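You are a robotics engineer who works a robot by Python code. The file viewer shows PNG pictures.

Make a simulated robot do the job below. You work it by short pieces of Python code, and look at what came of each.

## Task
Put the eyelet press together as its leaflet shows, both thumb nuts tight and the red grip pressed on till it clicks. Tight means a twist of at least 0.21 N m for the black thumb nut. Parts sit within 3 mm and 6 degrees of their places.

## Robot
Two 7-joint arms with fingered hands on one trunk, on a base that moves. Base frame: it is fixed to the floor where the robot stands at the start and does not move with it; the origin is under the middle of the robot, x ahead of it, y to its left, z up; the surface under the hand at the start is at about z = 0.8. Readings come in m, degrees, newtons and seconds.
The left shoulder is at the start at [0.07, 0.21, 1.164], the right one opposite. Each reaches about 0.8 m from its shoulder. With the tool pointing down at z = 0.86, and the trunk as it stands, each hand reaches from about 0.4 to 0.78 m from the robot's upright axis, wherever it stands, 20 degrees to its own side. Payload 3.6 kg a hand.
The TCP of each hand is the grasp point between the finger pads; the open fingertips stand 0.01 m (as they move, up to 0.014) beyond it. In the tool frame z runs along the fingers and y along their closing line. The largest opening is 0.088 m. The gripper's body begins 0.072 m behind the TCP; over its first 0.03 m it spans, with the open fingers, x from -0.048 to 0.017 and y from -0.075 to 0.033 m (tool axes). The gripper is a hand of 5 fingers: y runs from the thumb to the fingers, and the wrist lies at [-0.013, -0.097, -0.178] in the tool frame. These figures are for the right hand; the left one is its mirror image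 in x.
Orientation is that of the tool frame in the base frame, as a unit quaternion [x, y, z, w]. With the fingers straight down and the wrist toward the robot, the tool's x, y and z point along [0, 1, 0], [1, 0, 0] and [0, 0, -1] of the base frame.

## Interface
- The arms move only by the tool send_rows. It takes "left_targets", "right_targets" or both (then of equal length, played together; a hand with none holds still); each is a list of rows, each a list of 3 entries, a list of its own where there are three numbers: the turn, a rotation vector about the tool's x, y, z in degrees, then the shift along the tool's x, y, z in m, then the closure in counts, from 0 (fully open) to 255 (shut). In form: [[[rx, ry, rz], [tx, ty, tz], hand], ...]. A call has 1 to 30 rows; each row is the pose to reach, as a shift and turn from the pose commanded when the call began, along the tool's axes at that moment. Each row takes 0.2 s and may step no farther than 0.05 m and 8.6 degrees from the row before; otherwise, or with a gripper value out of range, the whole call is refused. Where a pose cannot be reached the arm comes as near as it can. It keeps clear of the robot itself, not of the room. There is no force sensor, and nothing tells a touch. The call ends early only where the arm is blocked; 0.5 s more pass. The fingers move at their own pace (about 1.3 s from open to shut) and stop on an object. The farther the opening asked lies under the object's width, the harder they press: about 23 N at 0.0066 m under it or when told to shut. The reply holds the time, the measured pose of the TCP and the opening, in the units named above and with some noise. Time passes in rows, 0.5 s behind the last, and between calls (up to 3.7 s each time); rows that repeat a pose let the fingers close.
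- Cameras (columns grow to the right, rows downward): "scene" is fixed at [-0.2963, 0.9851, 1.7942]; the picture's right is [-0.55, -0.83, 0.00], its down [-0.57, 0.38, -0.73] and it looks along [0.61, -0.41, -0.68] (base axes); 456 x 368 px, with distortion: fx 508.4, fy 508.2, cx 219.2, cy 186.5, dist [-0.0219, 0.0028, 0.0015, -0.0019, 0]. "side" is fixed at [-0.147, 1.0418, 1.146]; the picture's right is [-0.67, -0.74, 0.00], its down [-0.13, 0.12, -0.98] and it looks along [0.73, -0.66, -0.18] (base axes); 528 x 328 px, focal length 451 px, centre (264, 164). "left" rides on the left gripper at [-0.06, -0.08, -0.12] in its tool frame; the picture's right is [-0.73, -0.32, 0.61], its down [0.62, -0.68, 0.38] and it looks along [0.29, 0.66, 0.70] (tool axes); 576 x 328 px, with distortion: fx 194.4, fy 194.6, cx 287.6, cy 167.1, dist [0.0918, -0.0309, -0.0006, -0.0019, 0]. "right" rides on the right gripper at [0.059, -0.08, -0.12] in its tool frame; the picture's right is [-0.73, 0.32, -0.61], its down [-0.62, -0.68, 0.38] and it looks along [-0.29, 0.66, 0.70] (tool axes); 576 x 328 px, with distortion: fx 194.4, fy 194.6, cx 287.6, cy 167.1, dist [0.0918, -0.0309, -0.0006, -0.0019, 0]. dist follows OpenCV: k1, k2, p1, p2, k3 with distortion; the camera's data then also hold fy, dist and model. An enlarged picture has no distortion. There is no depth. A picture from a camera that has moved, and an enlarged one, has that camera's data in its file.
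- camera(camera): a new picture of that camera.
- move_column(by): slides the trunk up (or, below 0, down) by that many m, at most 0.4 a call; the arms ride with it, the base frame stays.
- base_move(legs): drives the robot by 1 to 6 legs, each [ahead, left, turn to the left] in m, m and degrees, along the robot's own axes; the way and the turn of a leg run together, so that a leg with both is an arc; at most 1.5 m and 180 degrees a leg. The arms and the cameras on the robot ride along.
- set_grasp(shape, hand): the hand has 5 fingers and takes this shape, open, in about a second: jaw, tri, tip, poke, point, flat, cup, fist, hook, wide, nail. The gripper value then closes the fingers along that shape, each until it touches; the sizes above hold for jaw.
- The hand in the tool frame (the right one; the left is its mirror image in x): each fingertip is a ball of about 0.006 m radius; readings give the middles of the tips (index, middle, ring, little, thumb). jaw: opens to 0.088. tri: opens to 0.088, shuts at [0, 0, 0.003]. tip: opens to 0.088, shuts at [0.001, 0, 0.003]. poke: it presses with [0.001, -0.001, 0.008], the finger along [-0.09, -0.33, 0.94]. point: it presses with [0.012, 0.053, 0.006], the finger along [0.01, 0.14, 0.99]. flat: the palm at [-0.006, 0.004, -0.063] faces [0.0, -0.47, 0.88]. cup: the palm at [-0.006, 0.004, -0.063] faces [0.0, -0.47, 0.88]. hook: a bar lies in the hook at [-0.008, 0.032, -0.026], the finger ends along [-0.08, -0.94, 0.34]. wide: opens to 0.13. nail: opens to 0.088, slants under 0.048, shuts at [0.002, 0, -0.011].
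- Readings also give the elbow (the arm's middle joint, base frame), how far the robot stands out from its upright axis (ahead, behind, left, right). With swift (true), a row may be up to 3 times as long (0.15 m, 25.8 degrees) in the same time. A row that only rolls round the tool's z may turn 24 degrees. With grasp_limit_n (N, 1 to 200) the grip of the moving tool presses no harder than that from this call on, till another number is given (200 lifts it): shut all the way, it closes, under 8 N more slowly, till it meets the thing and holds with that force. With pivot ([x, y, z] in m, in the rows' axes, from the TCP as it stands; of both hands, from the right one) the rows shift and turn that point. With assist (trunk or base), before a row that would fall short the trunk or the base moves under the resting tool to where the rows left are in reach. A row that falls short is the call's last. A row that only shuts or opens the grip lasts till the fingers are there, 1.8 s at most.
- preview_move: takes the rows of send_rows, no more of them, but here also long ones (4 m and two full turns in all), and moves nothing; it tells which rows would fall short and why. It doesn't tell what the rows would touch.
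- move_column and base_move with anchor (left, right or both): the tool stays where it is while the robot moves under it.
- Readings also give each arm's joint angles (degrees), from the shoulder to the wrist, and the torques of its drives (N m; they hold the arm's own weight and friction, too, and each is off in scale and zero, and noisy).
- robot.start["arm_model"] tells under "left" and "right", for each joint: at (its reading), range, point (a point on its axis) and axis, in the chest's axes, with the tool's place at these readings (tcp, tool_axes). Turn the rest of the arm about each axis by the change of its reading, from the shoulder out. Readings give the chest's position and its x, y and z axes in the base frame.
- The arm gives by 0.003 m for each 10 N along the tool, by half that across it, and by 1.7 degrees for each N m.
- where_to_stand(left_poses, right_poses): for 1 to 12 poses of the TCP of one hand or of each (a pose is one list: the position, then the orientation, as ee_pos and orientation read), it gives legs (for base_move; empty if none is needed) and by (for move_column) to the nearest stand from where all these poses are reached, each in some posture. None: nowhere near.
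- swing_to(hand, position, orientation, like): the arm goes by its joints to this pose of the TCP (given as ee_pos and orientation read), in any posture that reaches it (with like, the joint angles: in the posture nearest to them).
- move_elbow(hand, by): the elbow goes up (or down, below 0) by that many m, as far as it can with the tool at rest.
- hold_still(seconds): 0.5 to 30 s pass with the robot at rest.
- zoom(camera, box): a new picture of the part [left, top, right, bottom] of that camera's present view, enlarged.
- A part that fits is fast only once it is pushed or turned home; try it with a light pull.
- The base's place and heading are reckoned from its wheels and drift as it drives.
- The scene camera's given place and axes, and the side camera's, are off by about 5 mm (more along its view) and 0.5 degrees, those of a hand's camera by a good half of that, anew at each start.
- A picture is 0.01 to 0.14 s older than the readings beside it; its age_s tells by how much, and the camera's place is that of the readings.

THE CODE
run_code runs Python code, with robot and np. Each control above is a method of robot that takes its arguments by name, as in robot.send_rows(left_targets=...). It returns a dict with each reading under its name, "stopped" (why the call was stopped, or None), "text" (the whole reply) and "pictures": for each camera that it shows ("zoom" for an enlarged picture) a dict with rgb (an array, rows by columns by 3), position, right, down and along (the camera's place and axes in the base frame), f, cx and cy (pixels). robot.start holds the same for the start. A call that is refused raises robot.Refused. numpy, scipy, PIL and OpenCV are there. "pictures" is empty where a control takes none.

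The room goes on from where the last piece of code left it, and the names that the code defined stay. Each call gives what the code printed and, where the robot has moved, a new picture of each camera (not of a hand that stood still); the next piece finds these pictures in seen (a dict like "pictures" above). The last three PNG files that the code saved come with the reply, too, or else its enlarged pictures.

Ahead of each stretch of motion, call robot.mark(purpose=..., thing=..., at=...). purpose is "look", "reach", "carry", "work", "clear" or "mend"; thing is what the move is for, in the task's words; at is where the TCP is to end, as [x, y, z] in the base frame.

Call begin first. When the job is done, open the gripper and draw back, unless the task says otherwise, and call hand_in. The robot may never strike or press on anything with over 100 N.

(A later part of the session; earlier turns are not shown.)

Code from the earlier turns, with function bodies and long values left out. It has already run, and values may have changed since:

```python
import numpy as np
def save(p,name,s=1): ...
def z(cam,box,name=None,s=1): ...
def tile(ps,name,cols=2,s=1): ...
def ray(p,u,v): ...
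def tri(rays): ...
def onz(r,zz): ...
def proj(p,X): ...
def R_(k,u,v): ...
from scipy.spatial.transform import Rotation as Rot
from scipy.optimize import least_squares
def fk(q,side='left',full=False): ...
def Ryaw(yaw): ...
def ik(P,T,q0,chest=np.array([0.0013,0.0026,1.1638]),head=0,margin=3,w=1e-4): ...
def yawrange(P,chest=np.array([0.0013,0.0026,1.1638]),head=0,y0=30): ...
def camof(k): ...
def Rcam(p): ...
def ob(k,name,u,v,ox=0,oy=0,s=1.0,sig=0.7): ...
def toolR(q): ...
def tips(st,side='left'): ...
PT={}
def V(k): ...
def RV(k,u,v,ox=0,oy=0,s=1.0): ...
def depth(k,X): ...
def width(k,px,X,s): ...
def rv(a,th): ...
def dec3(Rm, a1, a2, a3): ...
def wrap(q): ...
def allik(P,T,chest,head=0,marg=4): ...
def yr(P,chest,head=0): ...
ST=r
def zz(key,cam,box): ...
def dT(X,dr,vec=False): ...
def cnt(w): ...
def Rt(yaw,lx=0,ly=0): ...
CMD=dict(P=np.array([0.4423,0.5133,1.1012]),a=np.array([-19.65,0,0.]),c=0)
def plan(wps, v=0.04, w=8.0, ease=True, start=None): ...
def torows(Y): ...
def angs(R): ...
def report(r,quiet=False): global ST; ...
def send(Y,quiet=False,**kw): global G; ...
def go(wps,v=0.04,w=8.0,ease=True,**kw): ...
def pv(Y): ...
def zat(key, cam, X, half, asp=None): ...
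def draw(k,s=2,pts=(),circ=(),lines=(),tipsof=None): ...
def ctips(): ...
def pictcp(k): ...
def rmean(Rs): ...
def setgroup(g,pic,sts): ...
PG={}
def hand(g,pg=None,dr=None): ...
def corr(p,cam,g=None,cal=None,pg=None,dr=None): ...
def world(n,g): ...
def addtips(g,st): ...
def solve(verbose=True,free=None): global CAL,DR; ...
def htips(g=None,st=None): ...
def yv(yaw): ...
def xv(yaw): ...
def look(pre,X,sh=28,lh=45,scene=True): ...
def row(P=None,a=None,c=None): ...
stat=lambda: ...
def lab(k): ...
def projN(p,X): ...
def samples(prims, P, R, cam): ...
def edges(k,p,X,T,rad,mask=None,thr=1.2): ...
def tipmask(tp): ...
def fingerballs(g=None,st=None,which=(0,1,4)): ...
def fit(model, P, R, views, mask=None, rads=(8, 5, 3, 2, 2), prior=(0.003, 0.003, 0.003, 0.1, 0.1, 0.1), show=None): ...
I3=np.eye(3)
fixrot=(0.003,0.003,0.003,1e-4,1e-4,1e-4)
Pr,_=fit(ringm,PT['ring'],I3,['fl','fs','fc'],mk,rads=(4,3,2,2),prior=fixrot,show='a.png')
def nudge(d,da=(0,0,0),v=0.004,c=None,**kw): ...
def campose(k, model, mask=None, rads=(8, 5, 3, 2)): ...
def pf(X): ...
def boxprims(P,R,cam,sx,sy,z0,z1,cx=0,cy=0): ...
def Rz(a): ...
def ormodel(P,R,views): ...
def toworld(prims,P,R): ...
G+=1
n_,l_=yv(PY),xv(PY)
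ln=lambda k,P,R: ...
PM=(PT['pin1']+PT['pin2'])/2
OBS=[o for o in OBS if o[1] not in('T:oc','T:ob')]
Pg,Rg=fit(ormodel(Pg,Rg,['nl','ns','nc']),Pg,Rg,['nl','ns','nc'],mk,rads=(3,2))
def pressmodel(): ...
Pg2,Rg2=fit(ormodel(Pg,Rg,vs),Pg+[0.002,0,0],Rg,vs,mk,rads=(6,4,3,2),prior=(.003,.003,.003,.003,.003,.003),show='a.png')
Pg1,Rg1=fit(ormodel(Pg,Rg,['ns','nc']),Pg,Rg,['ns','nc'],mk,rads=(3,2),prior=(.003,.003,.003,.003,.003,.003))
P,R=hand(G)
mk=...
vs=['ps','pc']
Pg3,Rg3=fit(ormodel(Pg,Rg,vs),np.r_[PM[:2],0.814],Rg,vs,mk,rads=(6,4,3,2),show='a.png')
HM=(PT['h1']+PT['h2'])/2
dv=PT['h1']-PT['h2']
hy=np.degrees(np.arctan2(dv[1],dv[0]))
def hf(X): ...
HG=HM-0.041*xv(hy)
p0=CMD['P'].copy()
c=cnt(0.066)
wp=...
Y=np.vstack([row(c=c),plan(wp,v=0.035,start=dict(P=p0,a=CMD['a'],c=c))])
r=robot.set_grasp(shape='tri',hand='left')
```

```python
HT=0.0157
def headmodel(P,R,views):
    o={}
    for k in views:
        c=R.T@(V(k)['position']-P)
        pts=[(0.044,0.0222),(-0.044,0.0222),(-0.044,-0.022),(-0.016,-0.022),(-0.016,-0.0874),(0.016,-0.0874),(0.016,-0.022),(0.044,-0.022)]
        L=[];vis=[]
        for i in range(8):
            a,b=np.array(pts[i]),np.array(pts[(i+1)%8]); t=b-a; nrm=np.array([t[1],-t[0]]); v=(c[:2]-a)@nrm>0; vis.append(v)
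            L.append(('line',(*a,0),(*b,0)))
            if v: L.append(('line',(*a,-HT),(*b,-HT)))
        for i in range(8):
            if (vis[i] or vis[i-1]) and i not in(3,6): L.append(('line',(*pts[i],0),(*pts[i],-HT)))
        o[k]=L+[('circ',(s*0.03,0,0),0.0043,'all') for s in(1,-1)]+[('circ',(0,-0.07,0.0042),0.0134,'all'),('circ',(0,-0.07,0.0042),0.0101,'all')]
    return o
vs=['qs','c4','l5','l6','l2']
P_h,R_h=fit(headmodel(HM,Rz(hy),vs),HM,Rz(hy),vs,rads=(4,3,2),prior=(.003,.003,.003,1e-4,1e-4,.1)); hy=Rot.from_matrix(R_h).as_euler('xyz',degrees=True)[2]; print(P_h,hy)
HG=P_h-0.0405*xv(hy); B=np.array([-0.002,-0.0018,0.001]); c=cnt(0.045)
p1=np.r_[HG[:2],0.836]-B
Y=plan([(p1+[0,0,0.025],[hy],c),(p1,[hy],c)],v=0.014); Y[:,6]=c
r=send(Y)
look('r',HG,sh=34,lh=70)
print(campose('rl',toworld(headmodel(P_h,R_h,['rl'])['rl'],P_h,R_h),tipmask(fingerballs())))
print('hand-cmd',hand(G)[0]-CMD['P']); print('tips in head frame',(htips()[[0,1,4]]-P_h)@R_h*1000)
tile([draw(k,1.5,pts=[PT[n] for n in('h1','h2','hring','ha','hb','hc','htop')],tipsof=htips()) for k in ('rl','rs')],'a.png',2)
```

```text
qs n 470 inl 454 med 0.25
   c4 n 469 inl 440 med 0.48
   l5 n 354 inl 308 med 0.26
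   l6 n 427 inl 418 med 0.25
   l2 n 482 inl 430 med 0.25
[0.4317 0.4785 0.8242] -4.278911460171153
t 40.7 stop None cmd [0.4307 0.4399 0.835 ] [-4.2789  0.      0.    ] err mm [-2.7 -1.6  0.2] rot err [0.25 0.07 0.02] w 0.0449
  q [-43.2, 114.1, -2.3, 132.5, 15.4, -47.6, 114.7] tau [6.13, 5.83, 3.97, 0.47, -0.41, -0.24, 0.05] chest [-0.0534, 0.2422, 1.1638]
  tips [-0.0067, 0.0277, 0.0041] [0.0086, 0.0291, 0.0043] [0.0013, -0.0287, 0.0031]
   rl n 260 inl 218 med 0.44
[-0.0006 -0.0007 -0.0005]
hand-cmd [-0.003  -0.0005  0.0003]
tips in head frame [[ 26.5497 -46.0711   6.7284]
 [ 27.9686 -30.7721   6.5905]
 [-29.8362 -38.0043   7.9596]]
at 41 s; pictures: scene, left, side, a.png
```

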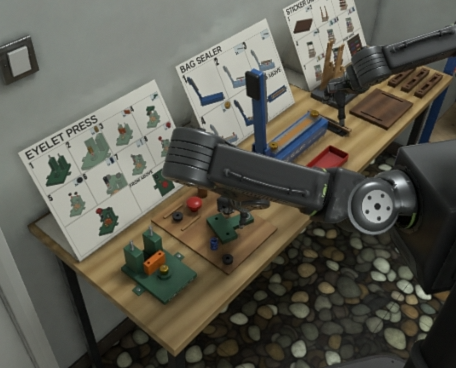

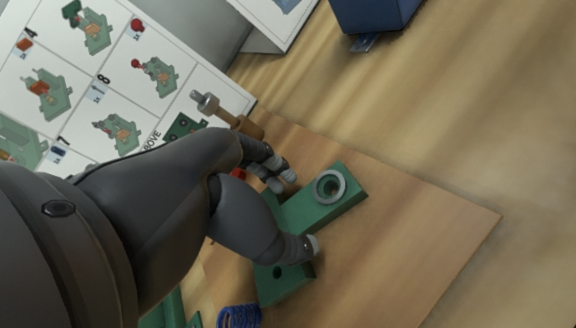

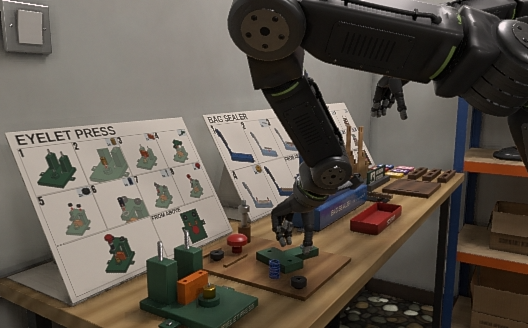

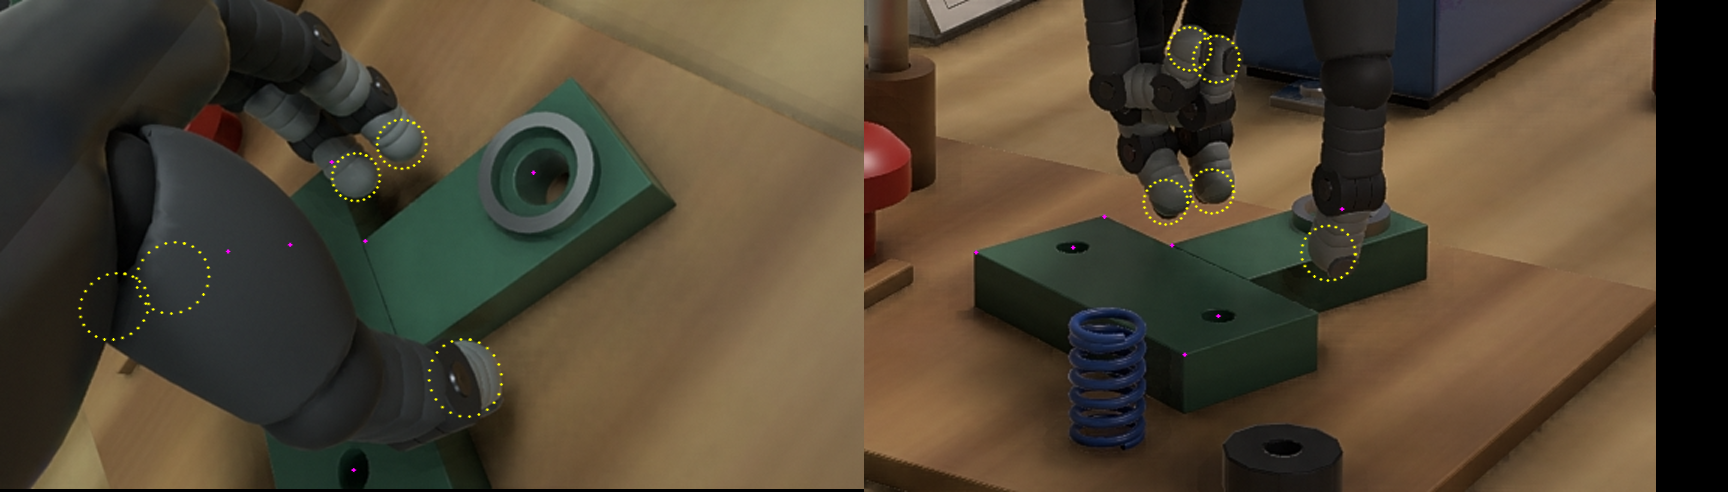

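```python
p0=CMD['P'].copy(); d=0.002*yv(hy)-0.001*xv(hy); pg_=p0+d+[0,0,-0.0133]
SM=(PT['studAtop']+PT['studBtop'])/2; PYs=np.degrees(np.arctan2(*(PT['studAtop']-PT['studBtop'])[[1,0]]))-90; print(SM,PYs)
hv=SM-0.040*n_+[0,0,HT+0.005-0.003]
wp=[(pg_,[hy],255),(pg_+[0,0,0.04],[hy],255),(pg_+[-0.005,0.06,0.10],[-30],255),(hv+[0.003,-0.05,0.025],[-68],255),(hv+[0,0,0.012],[PYs-90],255),(hv,[PYs-90],255),(hv-[0,0,0.035],[PYs-90],255)]
Y=plan(wp,v=0.025); r=pv(Y)
Q,E=allik(hv,Ryaw(PYs-90),np.array(ST['chest position']),-19.7,marg=2); print(np.round(Q[::3])); print(ST['text'])
```

```text
[0.4493 0.6924 0.9076] 15.800999320268545
17 every row is in reach
left fingertips at the last pose, as now bent (base frame): [[0.41, 0.652, 0.887], [0.424, 0.655, 0.887], [0.428, 0.692, 0.938], [0.437, 0.696, 0.943], [0.402, 0.709, 0.888]]
[[ 101.  110. -108.   84.  -56.   78.   94.]
 [  77.  108.  -94.   84.  -45.   72.   88.]
 [  52.  109.  -80.   84.  -34.   67.   82.]
 [  30.  111.  -68.   84.  -22.   63.   74.]
 [  12.  114.  -60.   84.   -9.   60.   65.]
 [  -3.  118.  -56.   84.    4.   60.   55.]
 [ -16.  123.  -54.   84.   18.   62.   46.]
 [ -26.  128.  -54.   84.   30.   65.   38.]
 [ -36.  132.  -56.   84.   42.   70.   31.]
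 [ -46.  136.  -58.   84.   52.   76.   25.]
 [  94.  109. -103.   84.  128.  -76.  -88.]
 [  69.  108.  -89.   84.  138.  -70.  -94.]
 [  45.  109.  -75.   84.  150.  -65. -101.]
 [ -19.  125.  -54.   84. -158.  -63. -137.]
 [ -30.  129.  -55.   84. -146.  -67. -145.]
 [ -40.  134.  -56.   84. -135.  -72. -151.]
 [ -49.  138.  -59.   84. -124.  -78. -157.]
 [ 157.   54.  126.   84.   26.   64.   40.]
 [ 147.   49.  125.   84.   38.   68.   33.]
 [ 137.   45.  123.   84.   49.   74.   27.]
 [ 161.   55.  126.   84. -158.  -63. -137.]
 [ 150.   51.  125.   84. -146.  -67. -145.]
 [ 140.   46.  124.   84. -135.  -72. -151.]
 [ 131.   42.  121.   84. -124.  -78. -157.]]
clock: 40.7
left_ee_pos: [0.428, 0.4383, 0.8352]
left_orientation: [0.733, 0.68, -0.001, -0.002]
left_gripper_width: 0.0449
left_shape: tri
left_fingertips: [[-0.0067, 0.0277, 0.0041], [0.0086, 0.0291, 0.0043], [0.0207, -0.0057, -0.0474], [0.0304, -0.0064, -0.0522], [0.0013, -0.0287, 0.0031]]
left_joint angles: [-43.2, 114.1, -2.3, 132.5, 15.4, -47.6, 114.7]
left_joint torques: [6.13, 5.83, 3.97, 0.47, -0.41, -0.24, 0.05]
left_elbow: [0.2736, 0.6462, 1.236]
right_ee_pos: [0.4103, 0.1675, 1.0763]
right_orientation: [0.819, 0.574, 0.0, -0.001]
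right_gripper_width: 0.0876
right_shape: jaw
right_fingertips: [[0.0051, 0.0488, 0.0022], [-0.0092, 0.0493, 0.0029], [-0.0228, 0.05, 0.0001], [-0.0363, 0.0479, -0.016], [-0.0003, -0.0496, 0.0012]]
right_joint angles: [118.1, 5.9, -100.4, 102.2, 78.7, -80.9, 98.1]
right_joint torques: [12.33, 3.03, 5.25, -2.46, -0.42, -0.04, -0.09]
right_elbow: [0.1918, -0.0775, 1.3041]
left joints allow a turn about the tool's z of: [350.0, -90.0]
trunk travel left (down, up): [-0.7, 0.24]
robot x, y, heading: [-0.0556, 0.2421, -19.7]
stands out: [0.53, 0.267, 0.571, 0.274]
chest position: [-0.0534, 0.2422, 1.1638]
chest axes: [[0.9414, -0.3372, -0.0024], [0.3372, 0.9414, -0.0016], [0.0028, 0.0007, 1.0]]
at 41 s; pictures: scene, side
```

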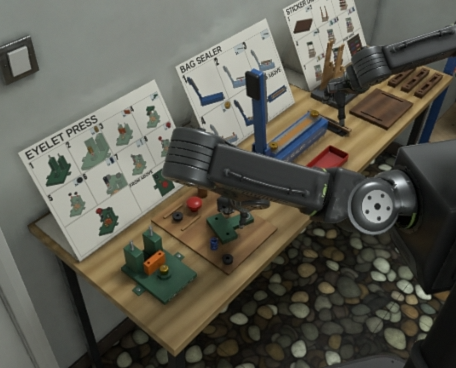

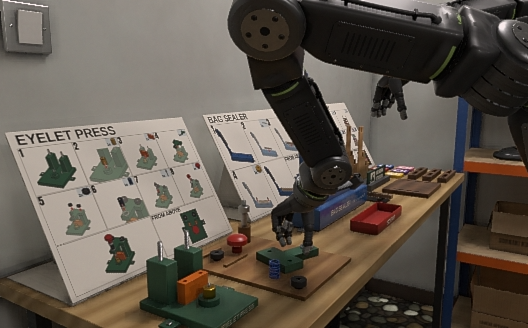

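```python
Y=np.array([row(p0+d*0.8+[0,0,-0.002]),row(p0+d+[0,0,-0.008]),row(p0+d+[0,0,-0.012]),row(pg_),row(pg_,c=255)])
r=send(Y,grasp_limit_n=200)
look('s',HG,sh=34,lh=70,scene=False)
vs=['sl','ss']; Pg,Rg=fit(headmodel(P_h,R_h,vs),P_h,R_h,vs,tipmask(fingerballs()),rads=(6,4,3,2),show='a.png'); print(Pg-P_h,Rot.from_matrix(Rg).as_euler('xyz',degrees=True))
tile([draw(k,1.5,pts=[PT[n] for n in('h1','h2','hring','ha','hb','hc','htop')],tipsof=htips()) for k in ('sl','ss')],'a.png',2)
```

```text
t 43.4 stop None cmd [0.4326 0.4387 0.8217] [-4.2789  0.      0.    ] err mm [-2.1 -0.   1.5] rot err [ 0.24 -0.09  0.02] w 0.022
  q [-48.2, 114.0, 1.0, 130.7, 13.5, -47.7, 116.0] tau [7.16, 6.19, 4.13, 0.63, -0.43, -0.18, 0.06] chest [-0.0541, 0.2414, 1.1637]
  tips [-0.0078, 0.0185, 0.0043] [0.0066, 0.0178, 0.0024] [-0.0006, -0.0193, 0.0036]
   sl n 240 inl 212 med 0.3
   ss n 392 inl 372 med 0.3
[ 0.0007 -0.0006 -0.0001] [-0.1953 -0.0583 -4.7354]
at 43 s; pictures: scene, left, side, a.png
```

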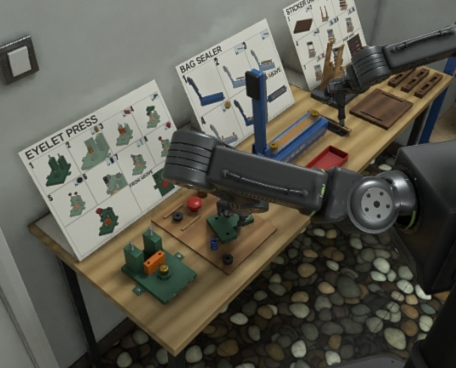

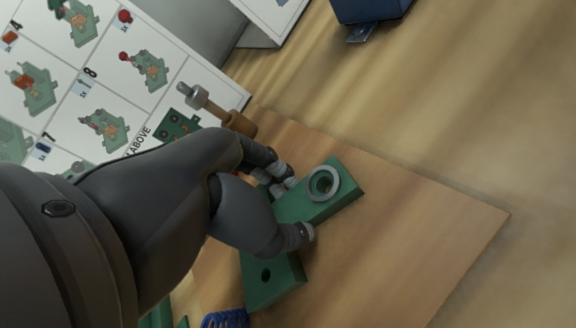

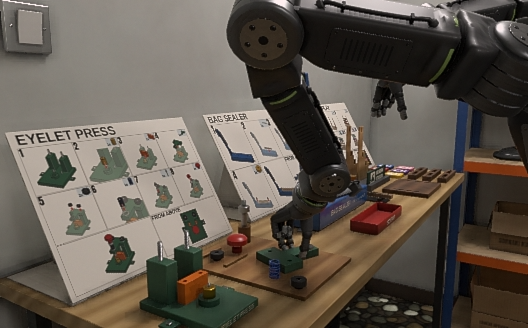

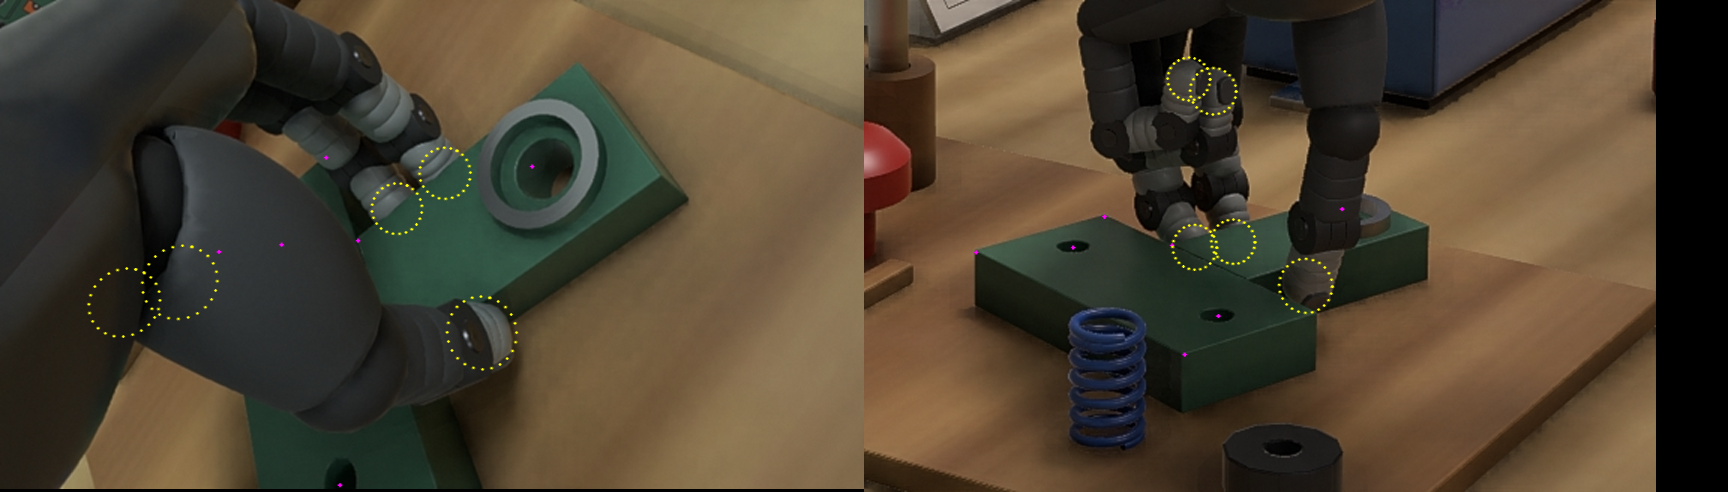

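```python
P,R=hand(G); Pin=R.T@(Pg-P); Rin=R.T@Rg; print(Pin)
robot.mark(purpose="carry",thing="green head plate",at=[float(hv[0]),float(hv[1]),0.89])
r=go([(CMD['P']+[0,0,0.045],CMD['a'],255)],v=0.018)
P,R=hand(G-1); look('t',Pg+[0,0,0.045]-0.02*xv(hy),sh=34,lh=85,scene=False)
P,R=hand(G); Pg,Rg=P+R@Pin,R@Rin
vs=['tl','ts']; Pg,Rg=fit(headmodel(Pg,Rg,vs),Pg,Rg,vs,tipmask(fingerballs()),rads=(10,6,4,3,2),show='a.png'); print(R.T@(Pg-P),Rot.from_matrix(Rg).as_euler('xyz',degrees=True))
```

```text
[ 0.0396 -0.0003 -0.0016]
t 44.9 stop None cmd [0.4326 0.4387 0.8667] [-4.2789  0.      0.    ] err mm [-1.5 -0.2  1.5] rot err [ 0.24 -0.09  0.02] w 0.0216
  q [-32.8, 117.6, -8.6, 135.1, 20.5, -45.5, 113.6] tau [7.07, 7.8, 3.89, 0.56, -0.39, -0.19, -0.01] chest [-0.0534, 0.2426, 1.1647]
  tips [-0.0078, 0.0185, 0.0043] [0.0068, 0.0195, 0.0031] [-0.0006, -0.0193, 0.0036]
   tl n 334 inl 254 med 0.58
   ts n 391 inl 263 med 0.56
[ 0.0392 -0.0006  0.001 ] [-3.8609  0.3735 -4.8504]
at 45 s; pictures: scene, left, side, a.png
```

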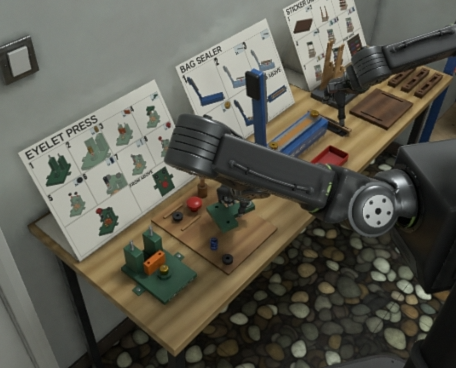

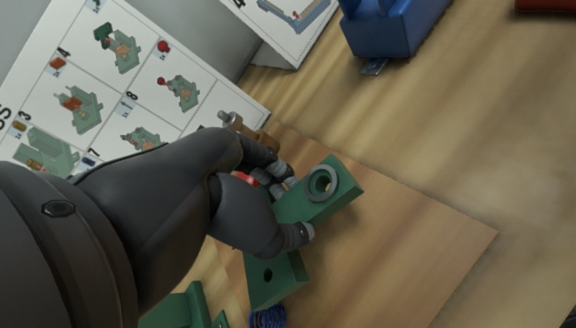

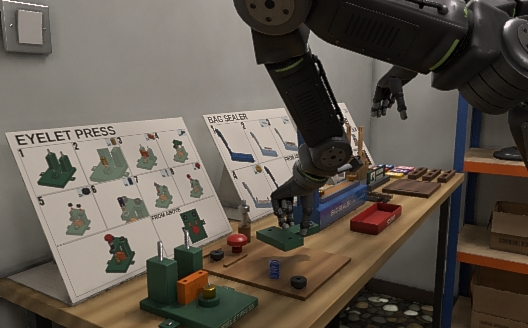

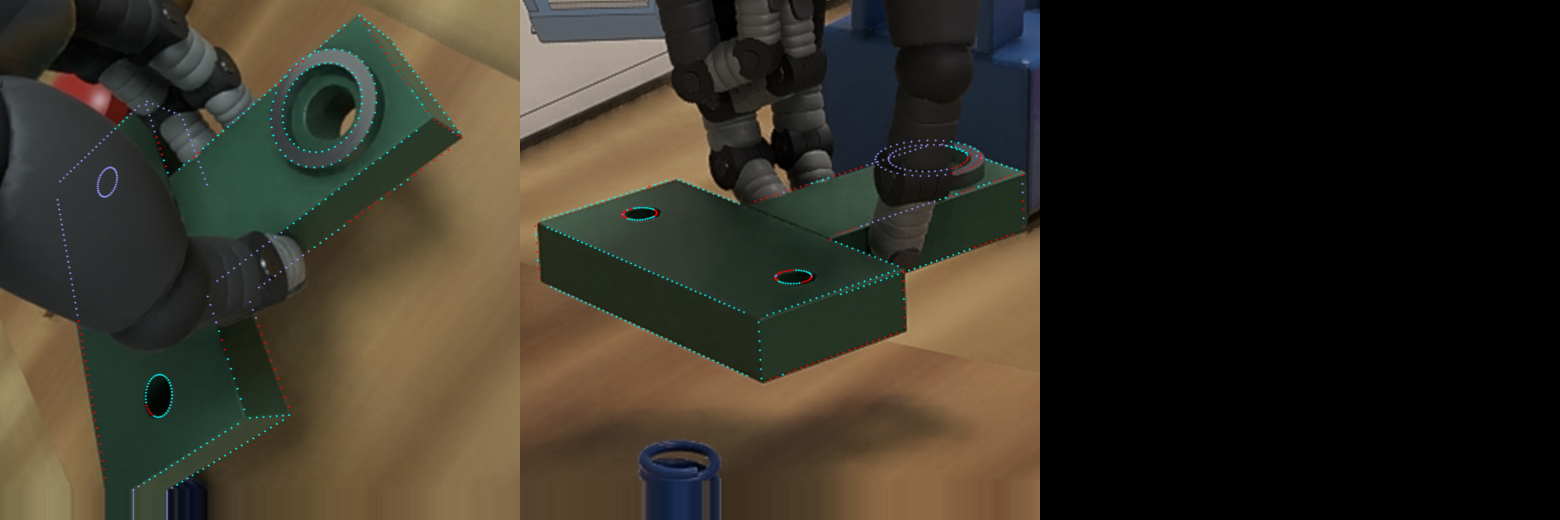

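```python
Pin=R.T@(Pg-P); Rin=R.T@Rg
def handfor(Pobj,Robj,Pin,Rin):
    Rh=Robj@Rin.T; Ph=Pobj-Rh@Pin
    def f(a): return Rot.from_matrix(Rt(*a).T@Rh).as_rotvec()
    y0=np.degrees(np.arctan2(Rh[1,1],Rh[0,1]))
    return Ph,least_squares(f,[y0,0,0]).x
B=np.array([-0.001,-0.001,0.001])
hv,A2=handfor(SM+[0,0,HT+0.008],Rz(PYs-90),Pin,Rin); hv=hv-B; print(hv,A2)
p0=CMD['P'].copy()
wp=[(p0+[-0.004,0.04,0.055],[-22,0,2],255),(hv+[0.002,-0.10,0.022],[-55,A2[1],A2[2]],255),(hv+[0,-0.012,0.012],A2+[2,0,0],255),(hv,A2,255)]
Y=plan(wp,v=0.025,w=6); r=robot.preview_move(left_targets=torows(Y)); print(r['text'][:60])
r=send(Y)
look('u',SM+[-0.015,0,0.015],sh=38,lh=85); zat('uw','left',SM,140)
print(hand(G)[0]-CMD['P'])
tile([draw(k,1.5,pts=stat()+[PT['studAbase'],PT['studBbase']]) for k in ('ul','us','uc','uw')],'a.png',2)
```

```text
[0.4128 0.6819 0.9288] [-73.7221  -0.1798   3.807 ]
every row is in reach
left fingertips at the last pose, as n
t 48.4 stop None cmd [0.4128 0.6819 0.9288] [-73.7221  -0.1798   3.807 ] err mm [-2.1 -0.6 -0.2] rot err [ 0.25 -0.32  0.19] w 0.0212
  q [19.7, 115.9, -64.5, 87.4, -11.4, 57.0, 64.9] tau [2.14, 13.75, 4.88, -2.4, 0.5, 0.14, 0.07] chest [-0.0549, 0.2424, 1.1638]
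  tips [-0.0078, 0.0185, 0.0043] [0.0077, 0.0181, 0.0033] [-0.0006, -0.0193, 0.0036]
[-0.0023 -0.0004  0.0006]
at 48 s; pictures: scene, left, side, a.png
```

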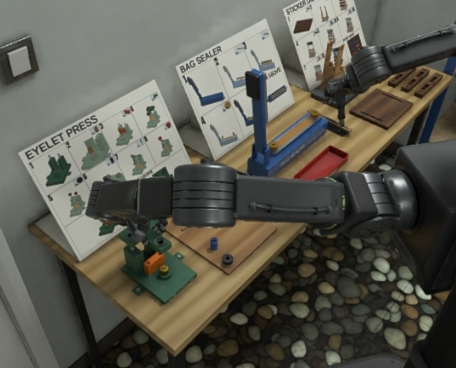

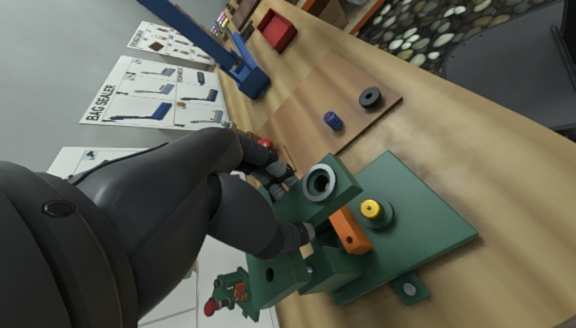

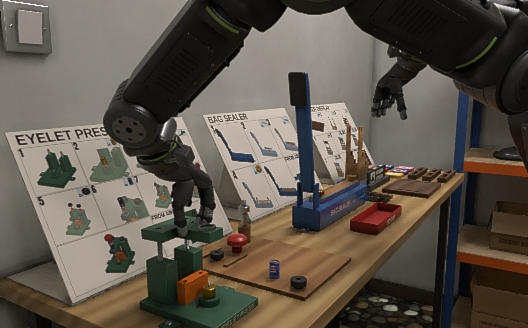

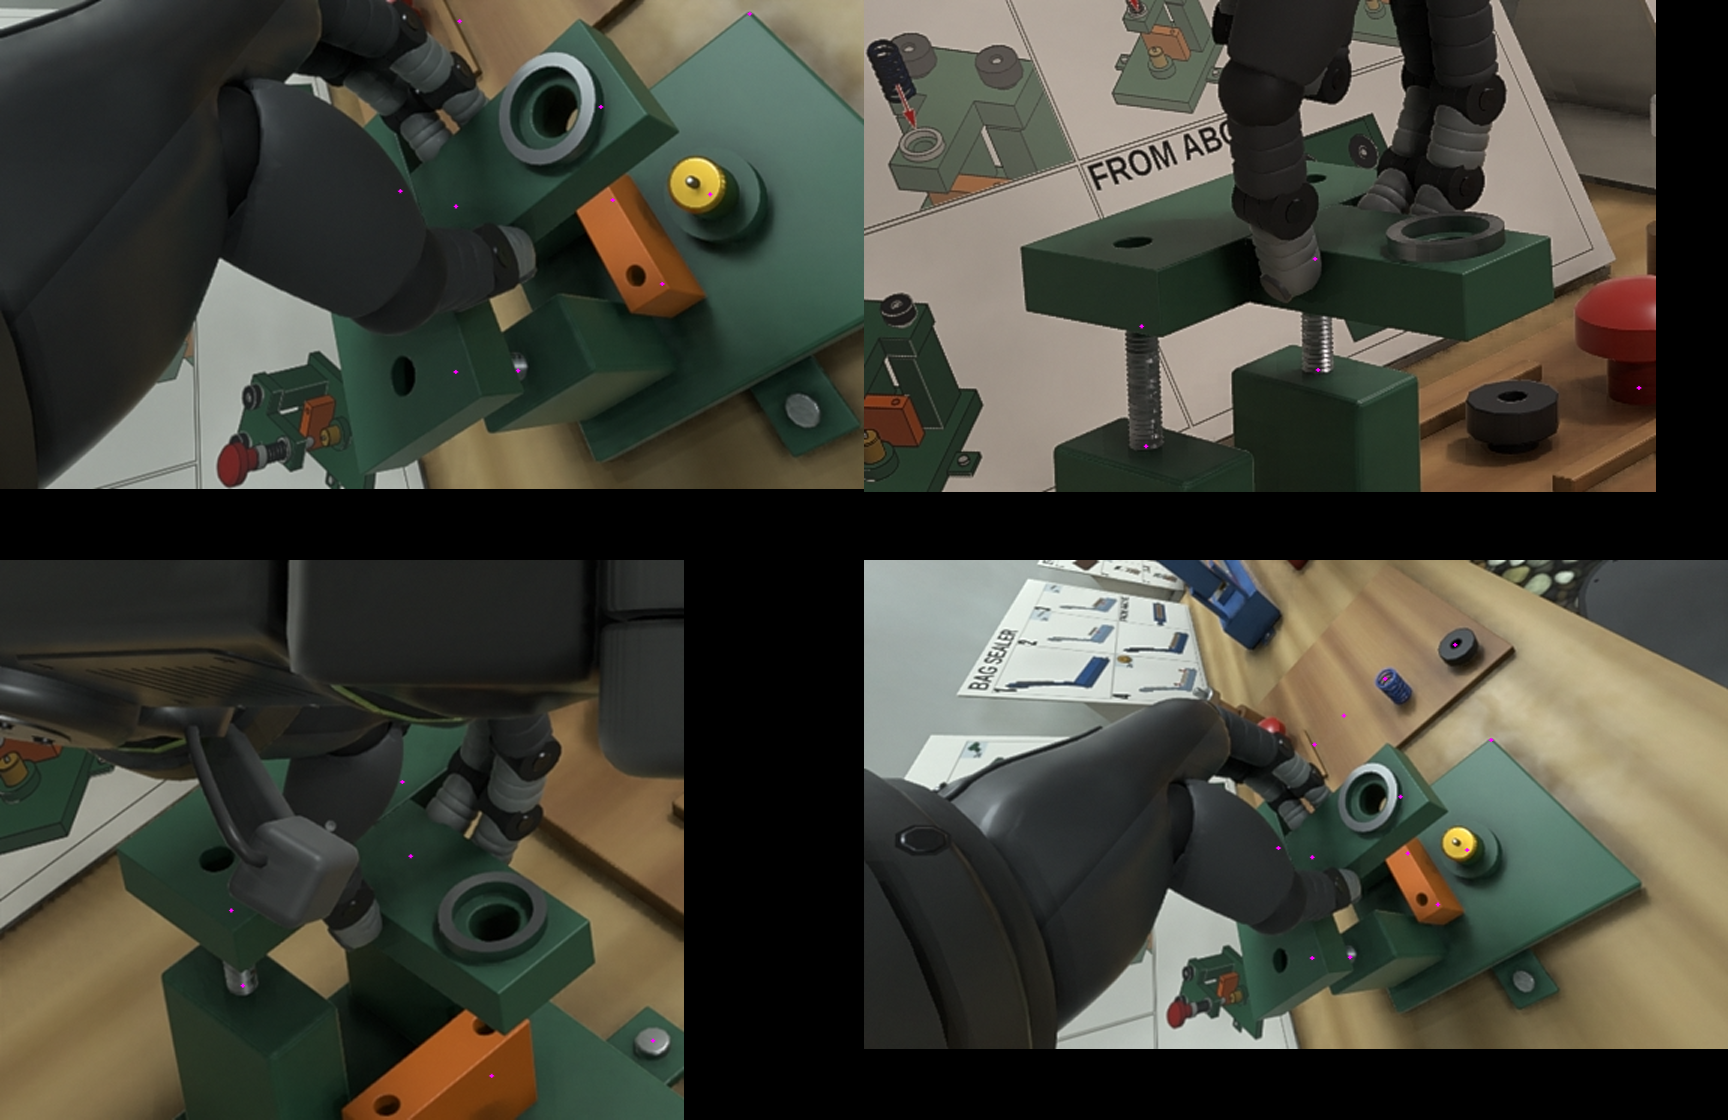

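```python
ob('ul','baseFR',750,14,0,0,1.5,1.2); ob('ul','dpin',690,180,0,0,1.5); ob('qp','dpin',494,848,0,559.5,1.5); ob('qpc','dpin',1270,893,864,559.5,1.5)
ob('qp','oh1',346,830,0,559.5,1.5); ob('qpc','oh1',1165,865,864,559.5,1.5); ob('ul','oh1',635,275,0,0,1.5); ob('uc','oh1',387,1105,0,559.5,1.5)
ob('qpc','tabL',1093,1050,864,559.5,1.5); ob('s1','tabL',231,464,0,0,1.5); ob('ul','tabL',802,410,0,0,1.5,1.2)
ob('uw','nut2',1456,644,864,559.5,1.5); ob('uw','boardc',1514,649,864,559.5,1.5,1)
sd=solve(); print(hand(G)[0]-CMD['P'],angs(hand(G)[1]))
studm=[('cyl',(0,0,0),0.0039,-0.027,-0.003),('circ',(0,0,0),0.0029,'far')]
ST_={}
for n,vs in (('studAtop',['sst','qp','qpc','ipc','c1','nw']),('studBtop',['sst','qpc','ipc','c1','nl','fw'])):
    Pp,_=fit(studm,PT[n],I3,vs,rads=(3,2,2),prior=fixrot); print(n,Pp,(Pp-PT[n])*1000); ST_[n]=Pp
P,R=hand(G); Pg,Rg=P+R@Pin,R@Rin
def hmask(): 
    P,R=hand(G); return tipmask(fingerballs()+[(P+R@np.array(x),r_) for x,r_ in (([-0.063,-0.083,-0.125],0.022),([-0.04,-0.08,-0.135],0.012),([0,-0.03,-0.06],0.016),([0,-0.03,-0.08],0.02),([0.005,-0.03,-0.1],0.03))])
vs=['ul','us','uc']; Pg,Rg=fit(headmodel(Pg,Rg,vs),Pg,Rg,vs,hmask(),rads=(8,6,4,3,2),show='a.png'); print(R.T@(Pg-P),Rot.from_matrix(Rg).as_euler('xyz',degrees=True))
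def holes(Pg,Rg):
    for s,n in ((-1,'studAtop'),(1,'studBtop')): print(n,(Pg+Rg@[s*0.03,0,-HT]-ST_[n])*1000)
holes(Pg,Rg)
```

```text
scene [ 0.0013 -0.0023  0.0068] [ 0.3047 -0.5254  0.4709]
side [0.0019 0.0029 0.0033] [-0.2636  0.1858  0.0707]
left [-0.0009 -0.0028  0.0025] [0.0544 0.0775 0.1602]
drift [ 0.0016 -0.0006] 0.5882772834822189 cost 376.5871312517505 573
pg 8 [-0.284  -0.6337 -0.2189] [-0.0204  0.0361  0.0411]
pg 12 [0.1128 0.3698 0.3964] [-0.0113  0.0152  0.006 ]
pg 19 [0.1022 0.8203 0.4735] [-0.1518  0.0197  0.0677]
res l1 plungtop [-3.3 -1.9]
res lf T:0r [4.5 3.5]
res uw boardc [-84.6 -57.2]
[-0.0022  0.0005  0.0011] (np.float64(-73.77865905079811), array([ 0.1331, -0.3581,  0.0592]))
   sst n 58 inl 55 med 0.26
   qp n 57 inl 55 med 0.25
   qpc n 58 inl 57 med 0.25
   ipc n 58 inl 57 med 0.25
   c1 n 58 inl 57 med 0.25
   nw n 58 inl 58 med 0.12
studAtop [0.4411 0.721  0.9081] [-0.0357  0.1054  0.3509]
   sst n 57 inl 41 med 0.75
   qpc n 58 inl 58 med 0.24
   ipc n 58 inl 57 med 0.25
   c1 n 58 inl 58 med 0.23
   nl n 58 inl 52 med 0.46
   fw n 52 inl 48 med 0.23
studBtop [0.4576 0.6634 0.9084] [0.2231 0.0571 0.8293]
   ul n 0 inl 0 med None
   us n 378 inl 350 med 0.25
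   uc n 271 inl 250 med 0.48
[ 0.0399 -0.0001  0.0035] [ -2.7376   0.0559 -74.1758]
studAtop [-0.928   1.2661  4.9957]
studBtop [-1.1117  1.097   4.602 ]
at 48 s; pictures: a.png
```

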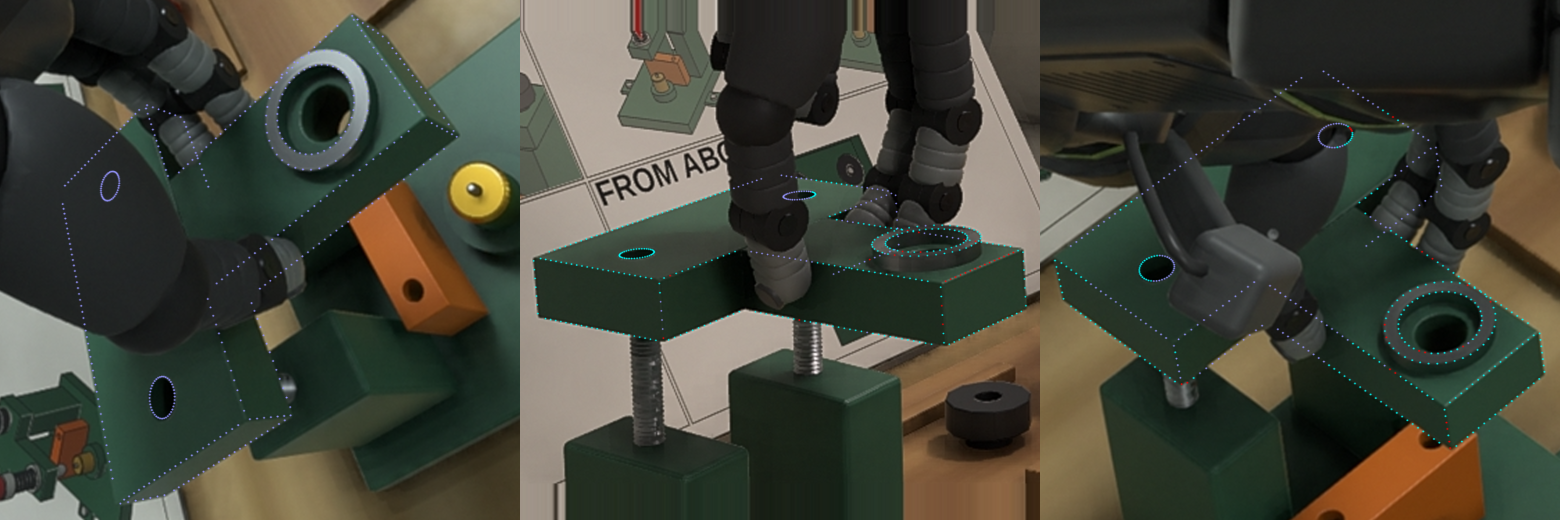

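```python
OBS=[o for o in OBS if not(o[0]=='uw' and o[1]=='boardc')]
sd=solve(); print(hand(G)[0]-CMD['P'],angs(hand(G)[1]))
for n,vs in (('studAtop',['sst','qp','qpc','ipc','c1','nw']),('studBtop',['sst','qpc','ipc','c1','nl','fw'])):
    Pp,_=fit(studm,PT[n],I3,vs,rads=(3,2,2),prior=fixrot); print(n,Pp,(Pp-PT[n])*1000); ST_[n]=Pp
def hmask(extra=[]): 
    P,R=hand(G); base=fingerballs()+[(P+R@np.array(x),r_) for x,r_ in (([0,-0.03,-0.06],0.015),([0,-0.03,-0.08],0.017))]+extra
    m1=tipmask(base); m2=tipmask(base+[(P+R@np.array(x),r_) for x,r_ in (([-0.063,-0.083,-0.125],0.022),([-0.04,-0.08,-0.135],0.012),([0.005,-0.03,-0.1],0.03))])
    return lambda k,p,X,uv:(m1 if camof(k)=='left' else m2)(k,p,X,uv)
vs=['ul','us','uc']; Pg,Rg=fit(headmodel(Pg,Rg,vs),Pg,Rg,vs,hmask(),rads=(4,3,2)); print(Rot.from_matrix(Rg).as_euler('xyz',degrees=True)); holes(Pg,Rg)
SM=(ST_['studAtop']+ST_['studBtop'])/2; PYs=np.degrees(np.arctan2(*(ST_['studAtop']-ST_['studBtop'])[[1,0]]))-90; print(SM,PYs)
def servo(Pg,Rg,Pt,Rt_):
    # command that moves a held body from (Pg,Rg) to (Pt,Rt_)
    P,R=hand(G); dR=Rt_@Rg.T; Pn=Pt+dR@(P-Pg); Rn=dR@Rt(*CMD['a'])
    a=least_squares(lambda a:Rot.from_matrix(Rt(*a).T@Rn).as_rotvec(),CMD['a']).x
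    return CMD['P']+Pn-P,a
Pc,Ac=servo(Pg,Rg,SM+[0,0,HT+0.002],Rz(PYs-90)); print(Pc-CMD['P'],Ac)
r=go([(Pc,Ac,255)],v=0.003,w=1.5,ease=False)
look('v',SM+[-0.015,0,0.012],sh=38,lh=85)
vs=['vs','vc']; Pg,Rg=SM+[0,0,HT+0.002],Rz(PYs-90); Pg,Rg=fit(headmodel(Pg,Rg,vs),Pg,Rg,vs,hmask(),rads=(8,6,4,3,2),show='a.png'); print(Rot.from_matrix(Rg).as_euler('xyz',degrees=True)); holes(Pg,Rg)
```

```text
scene [ 0.0009 -0.0025  0.0066] [ 0.3152 -0.5448  0.4841]
side [0.0017 0.0029 0.0032] [-0.2632  0.1727  0.0899]
left [-0.001  -0.0029  0.0026] [0.1043 0.0426 0.1349]
drift [ 0.0016 -0.0006] 0.5837175241360298 cost 99.75032007495771 571
pg 8 [-0.2727 -0.5877 -0.1871] [-0.0193  0.0307  0.0412]
pg 12 [0.125  0.3745 0.3691] [-0.0031  0.0198  0.0024]
pg 19 [0.1005 0.6133 0.2059] [-0.0363  0.018   0.0578]
res l1 plungtop [-3.3 -1.9]
res lf T:0r [4.4 3.5]
[-0.0022  0.0003  0.0008] (np.float64(-73.78856784668163), array([ 0.2427, -0.3242,  0.0761]))
   sst n 58 inl 55 med 0.26
   qp n 57 inl 54 med 0.25
   qpc n 58 inl 57 med 0.25
   ipc n 58 inl 57 med 0.25
   c1 n 58 inl 57 med 0.25
   nw n 58 inl 58 med 0.25
studAtop [0.4411 0.7211 0.9081] [-0.0364  0.1071  0.348 ]
   sst n 57 inl 46 med 0.57
   qpc n 58 inl 58 med 0.24
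   ipc n 58 inl 57 med 0.25
   c1 n 58 inl 57 med 0.24
   nl n 58 inl 51 med 0.51
   fw n 52 inl 49 med 0.24
studBtop [0.4576 0.6635 0.9084] [0.2133 0.0547 0.8363]
   ul n 331 inl 261 med 0.29
   us n 377 inl 353 med 0.24
   uc n 278 inl 250 med 0.49
[ -2.7286   0.0548 -74.0981]
studAtop [-1.0785  1.2785  5.0544]
studBtop [-1.1675  1.1378  4.6414]
[0.4494 0.6923 0.9083] 16.0206791068957
[ 0.0004 -0.0015 -0.0047] [-73.6064  -0.2523   6.5352]
t 49.2 stop None cmd [0.4133 0.6804 0.924 ] [-73.6064  -0.2523   6.5352] err mm [-2.3 -0.5  1.3] rot err [-0.21 -0.23  0.27] w 0.0216
  q [21.9, 116.3, -66.9, 89.6, -10.2, 53.7, 61.9] tau [2.7, 13.92, 4.7, -2.36, 0.62, 0.15, 0.01] chest [-0.0551, 0.2423, 1.1638]
  tips [-0.0078, 0.0185, 0.0043] [0.0077, 0.0181, 0.0033] [-0.0015, -0.0207, 0.0023]
   vs n 370 inl 331 med 0.26
   vc n 281 inl 251 med 0.5
[ -0.1931  -0.3085 -74.1138]
studAtop [ 0.3012 -1.1094  2.087 ]
studBtop [ 0.1961 -1.2538  2.0544]
at 49 s; pictures: scene, left, side, a.png
```

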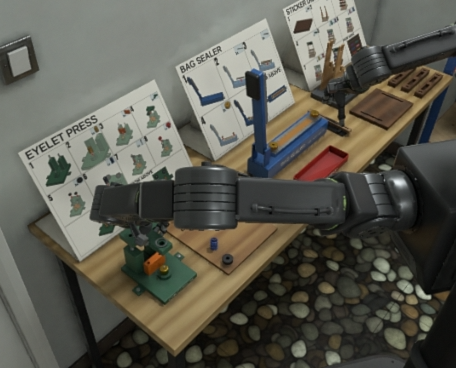

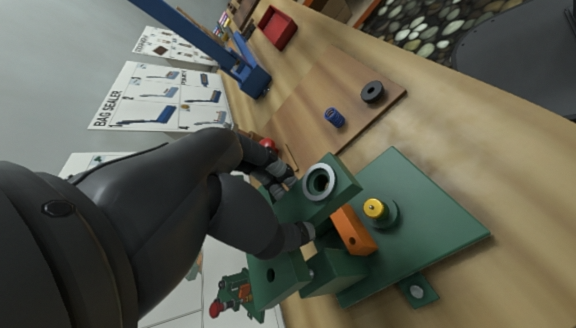

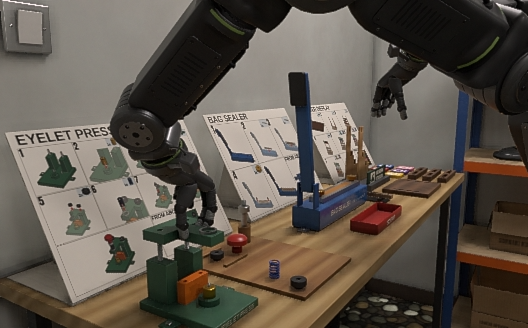

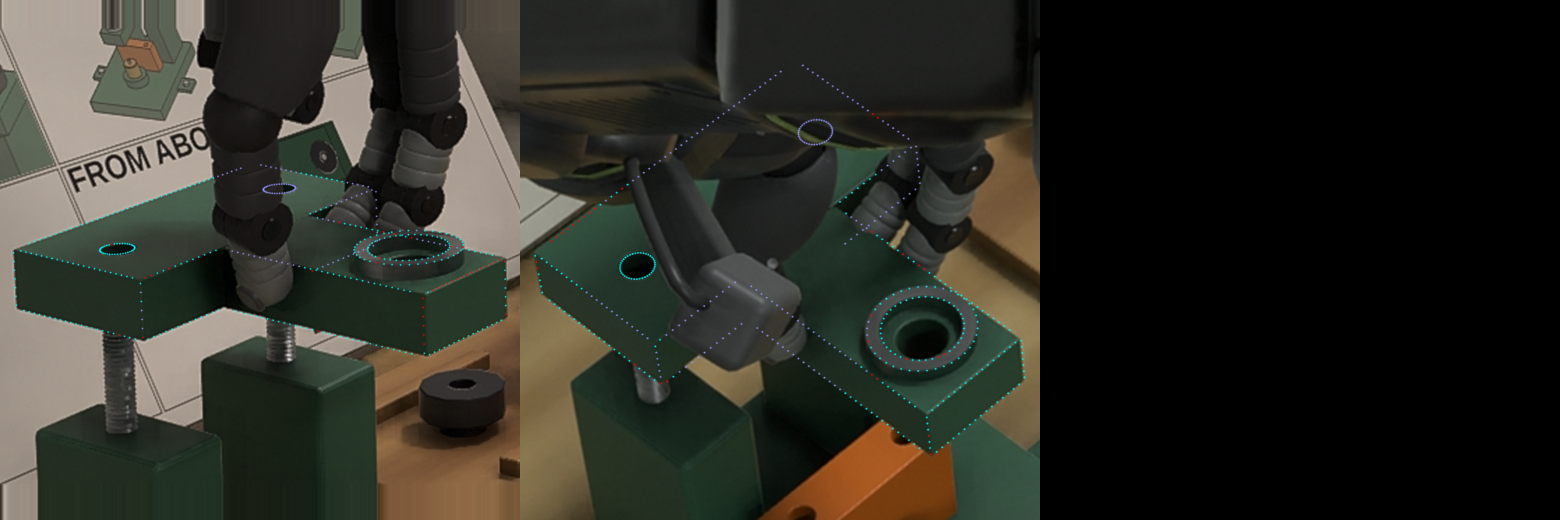

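```python
vs=['qp','qpc']; P_of,R_of=fit(ormodel(np.r_[PM[:2],0.8145],Rz(105.8),vs),np.r_[PM[:2],0.8145],Rz(105.8),vs,rads=(4,3,2)); print(P_of,Rot.from_matrix(R_of).as_euler('xyz',degrees=True))
ob('vl','dpin',0,0); OBS.pop()
def staticm(k):
    dp=PT['dpin']; return [('circ',dp-[0,0,0.0048],0.0087,'all'),('circ',PT['ring'],0.017,'near'),('circ',PT['oh1'],0.0034,'all'),('circ',PT['tabL'],0.005,'all'),('line',PT['baseFR'],PT['baseFR']+0.04*n_),('line',PT['baseFR'],PT['baseFR']+0.06*l_)]
a=fit(staticm('ul'),np.zeros(3),I3,['ul'],rads=(5,3,2),prior=(0.001,)*3+(1e-5,)*3)[0]; b=fit(staticm('vl'),np.zeros(3),I3,['vl'],rads=(6,4,3,2),prior=(0.001,)*3+(1e-5,)*3,show='b.png')[0]; print(a,b)
PG[G]=-np.r_[b-a,0,0,0]
vs=['vl','vs','vc']; Pg,Rg=fit(headmodel(Pg,Rg,vs),Pg,Rg,vs,hmask(),rads=(6,4,3,2)); print(Rot.from_matrix(Rg).as_euler('xyz',degrees=True)); holes(Pg,Rg)
```

```text
qp n 219 inl 212 med 0.26
   qpc n 227 inl 225 med 0.26
[0.4137 0.6813 0.8143] [ -0.5312   0.2585 105.668 ]
   ul n 185 inl 158 med 0.44
   vl n 173 inl 140 med 0.38
[-0.0006  0.0001  0.002 ] [-0.0001 -0.0007 -0.0005]
   vl n 196 inl 106 med 0.96
   vs n 364 inl 318 med 0.28
   vc n 280 inl 254 med 0.48
[ -0.1743  -0.2473 -74.0571]
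studAtop [ 0.275  -0.9998  2.14  ]
studBtop [ 0.2271 -1.1283  2.0434]
at 49 s; pictures: b.png
```

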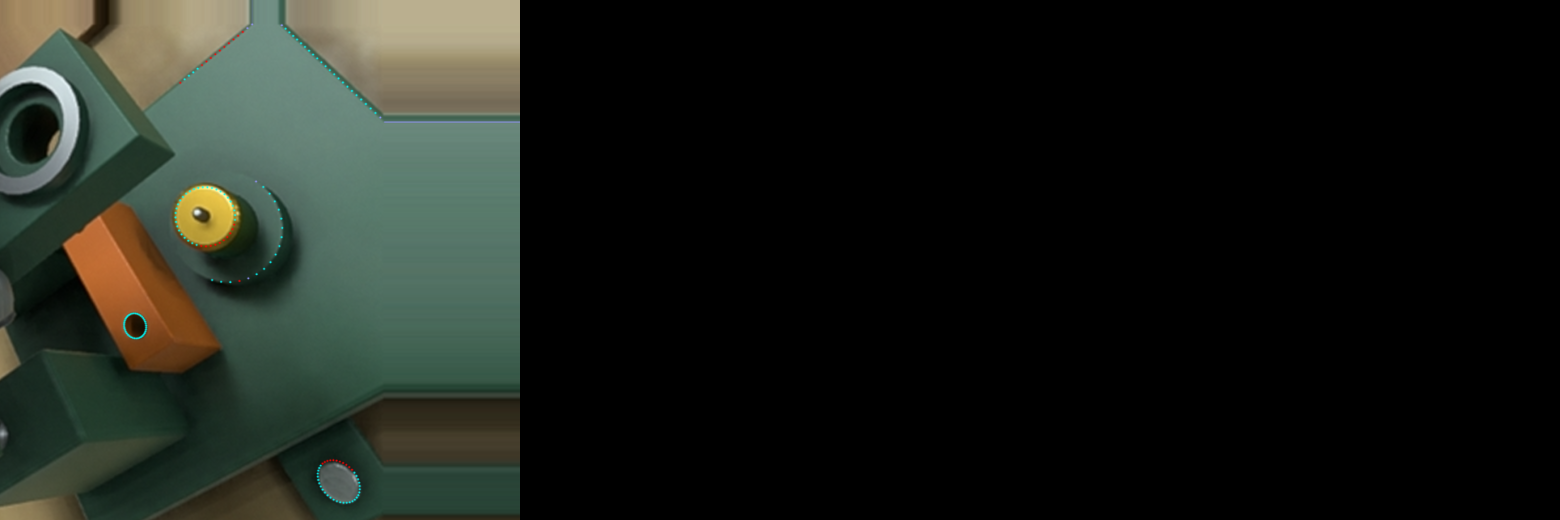

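```python
p0=CMD['P'].copy(); d=np.array([-0.0002,0.0009,0])
r=send(np.array([row(p0+d+[0,0,-h]) for h in (0.0003,0.002,0.0045,0.0075)]))
look('w',SM+[-0.015,0,0.005],sh=38,lh=85)
vs=['ws','wc']; Pg=Pg+d-[0,0,0.007]; Pg,Rg=fit(headmodel(Pg,Rg,vs),Pg,Rg,vs,hmask(),rads=(10,6,4,3,2),show='a.png'); print(Rot.from_matrix(Rg).as_euler('xyz',degrees=True)); holes(Pg,Rg)
```

```text
t 50.5 stop None cmd [0.4131 0.6813 0.9165] [-73.6064  -0.2523   6.5352] err mm [-2.4 -2.  -0.4] rot err [-0.2  -0.23  0.15] w 0.0211
  q [22.0, 115.4, -67.7, 89.2, -10.1, 53.1, 61.1] tau [2.1, 13.23, 4.74, -2.86, 0.51, 0.27, 0.07] chest [-0.055, 0.2423, 1.1638]
  tips [-0.0087, 0.0175, 0.0035] [0.0077, 0.0181, 0.0033] [-0.0015, -0.0207, 0.0023]
   ws n 377 inl 343 med 0.26
   wc n 197 inl 135 med 0.65
[ -0.3523  -0.2636 -73.3939]
studAtop [-1.9525  0.5159 -5.2042]
studBtop [-1.3337  0.5822 -5.2838]
at 51 s; pictures: scene, left, side, a.png
```

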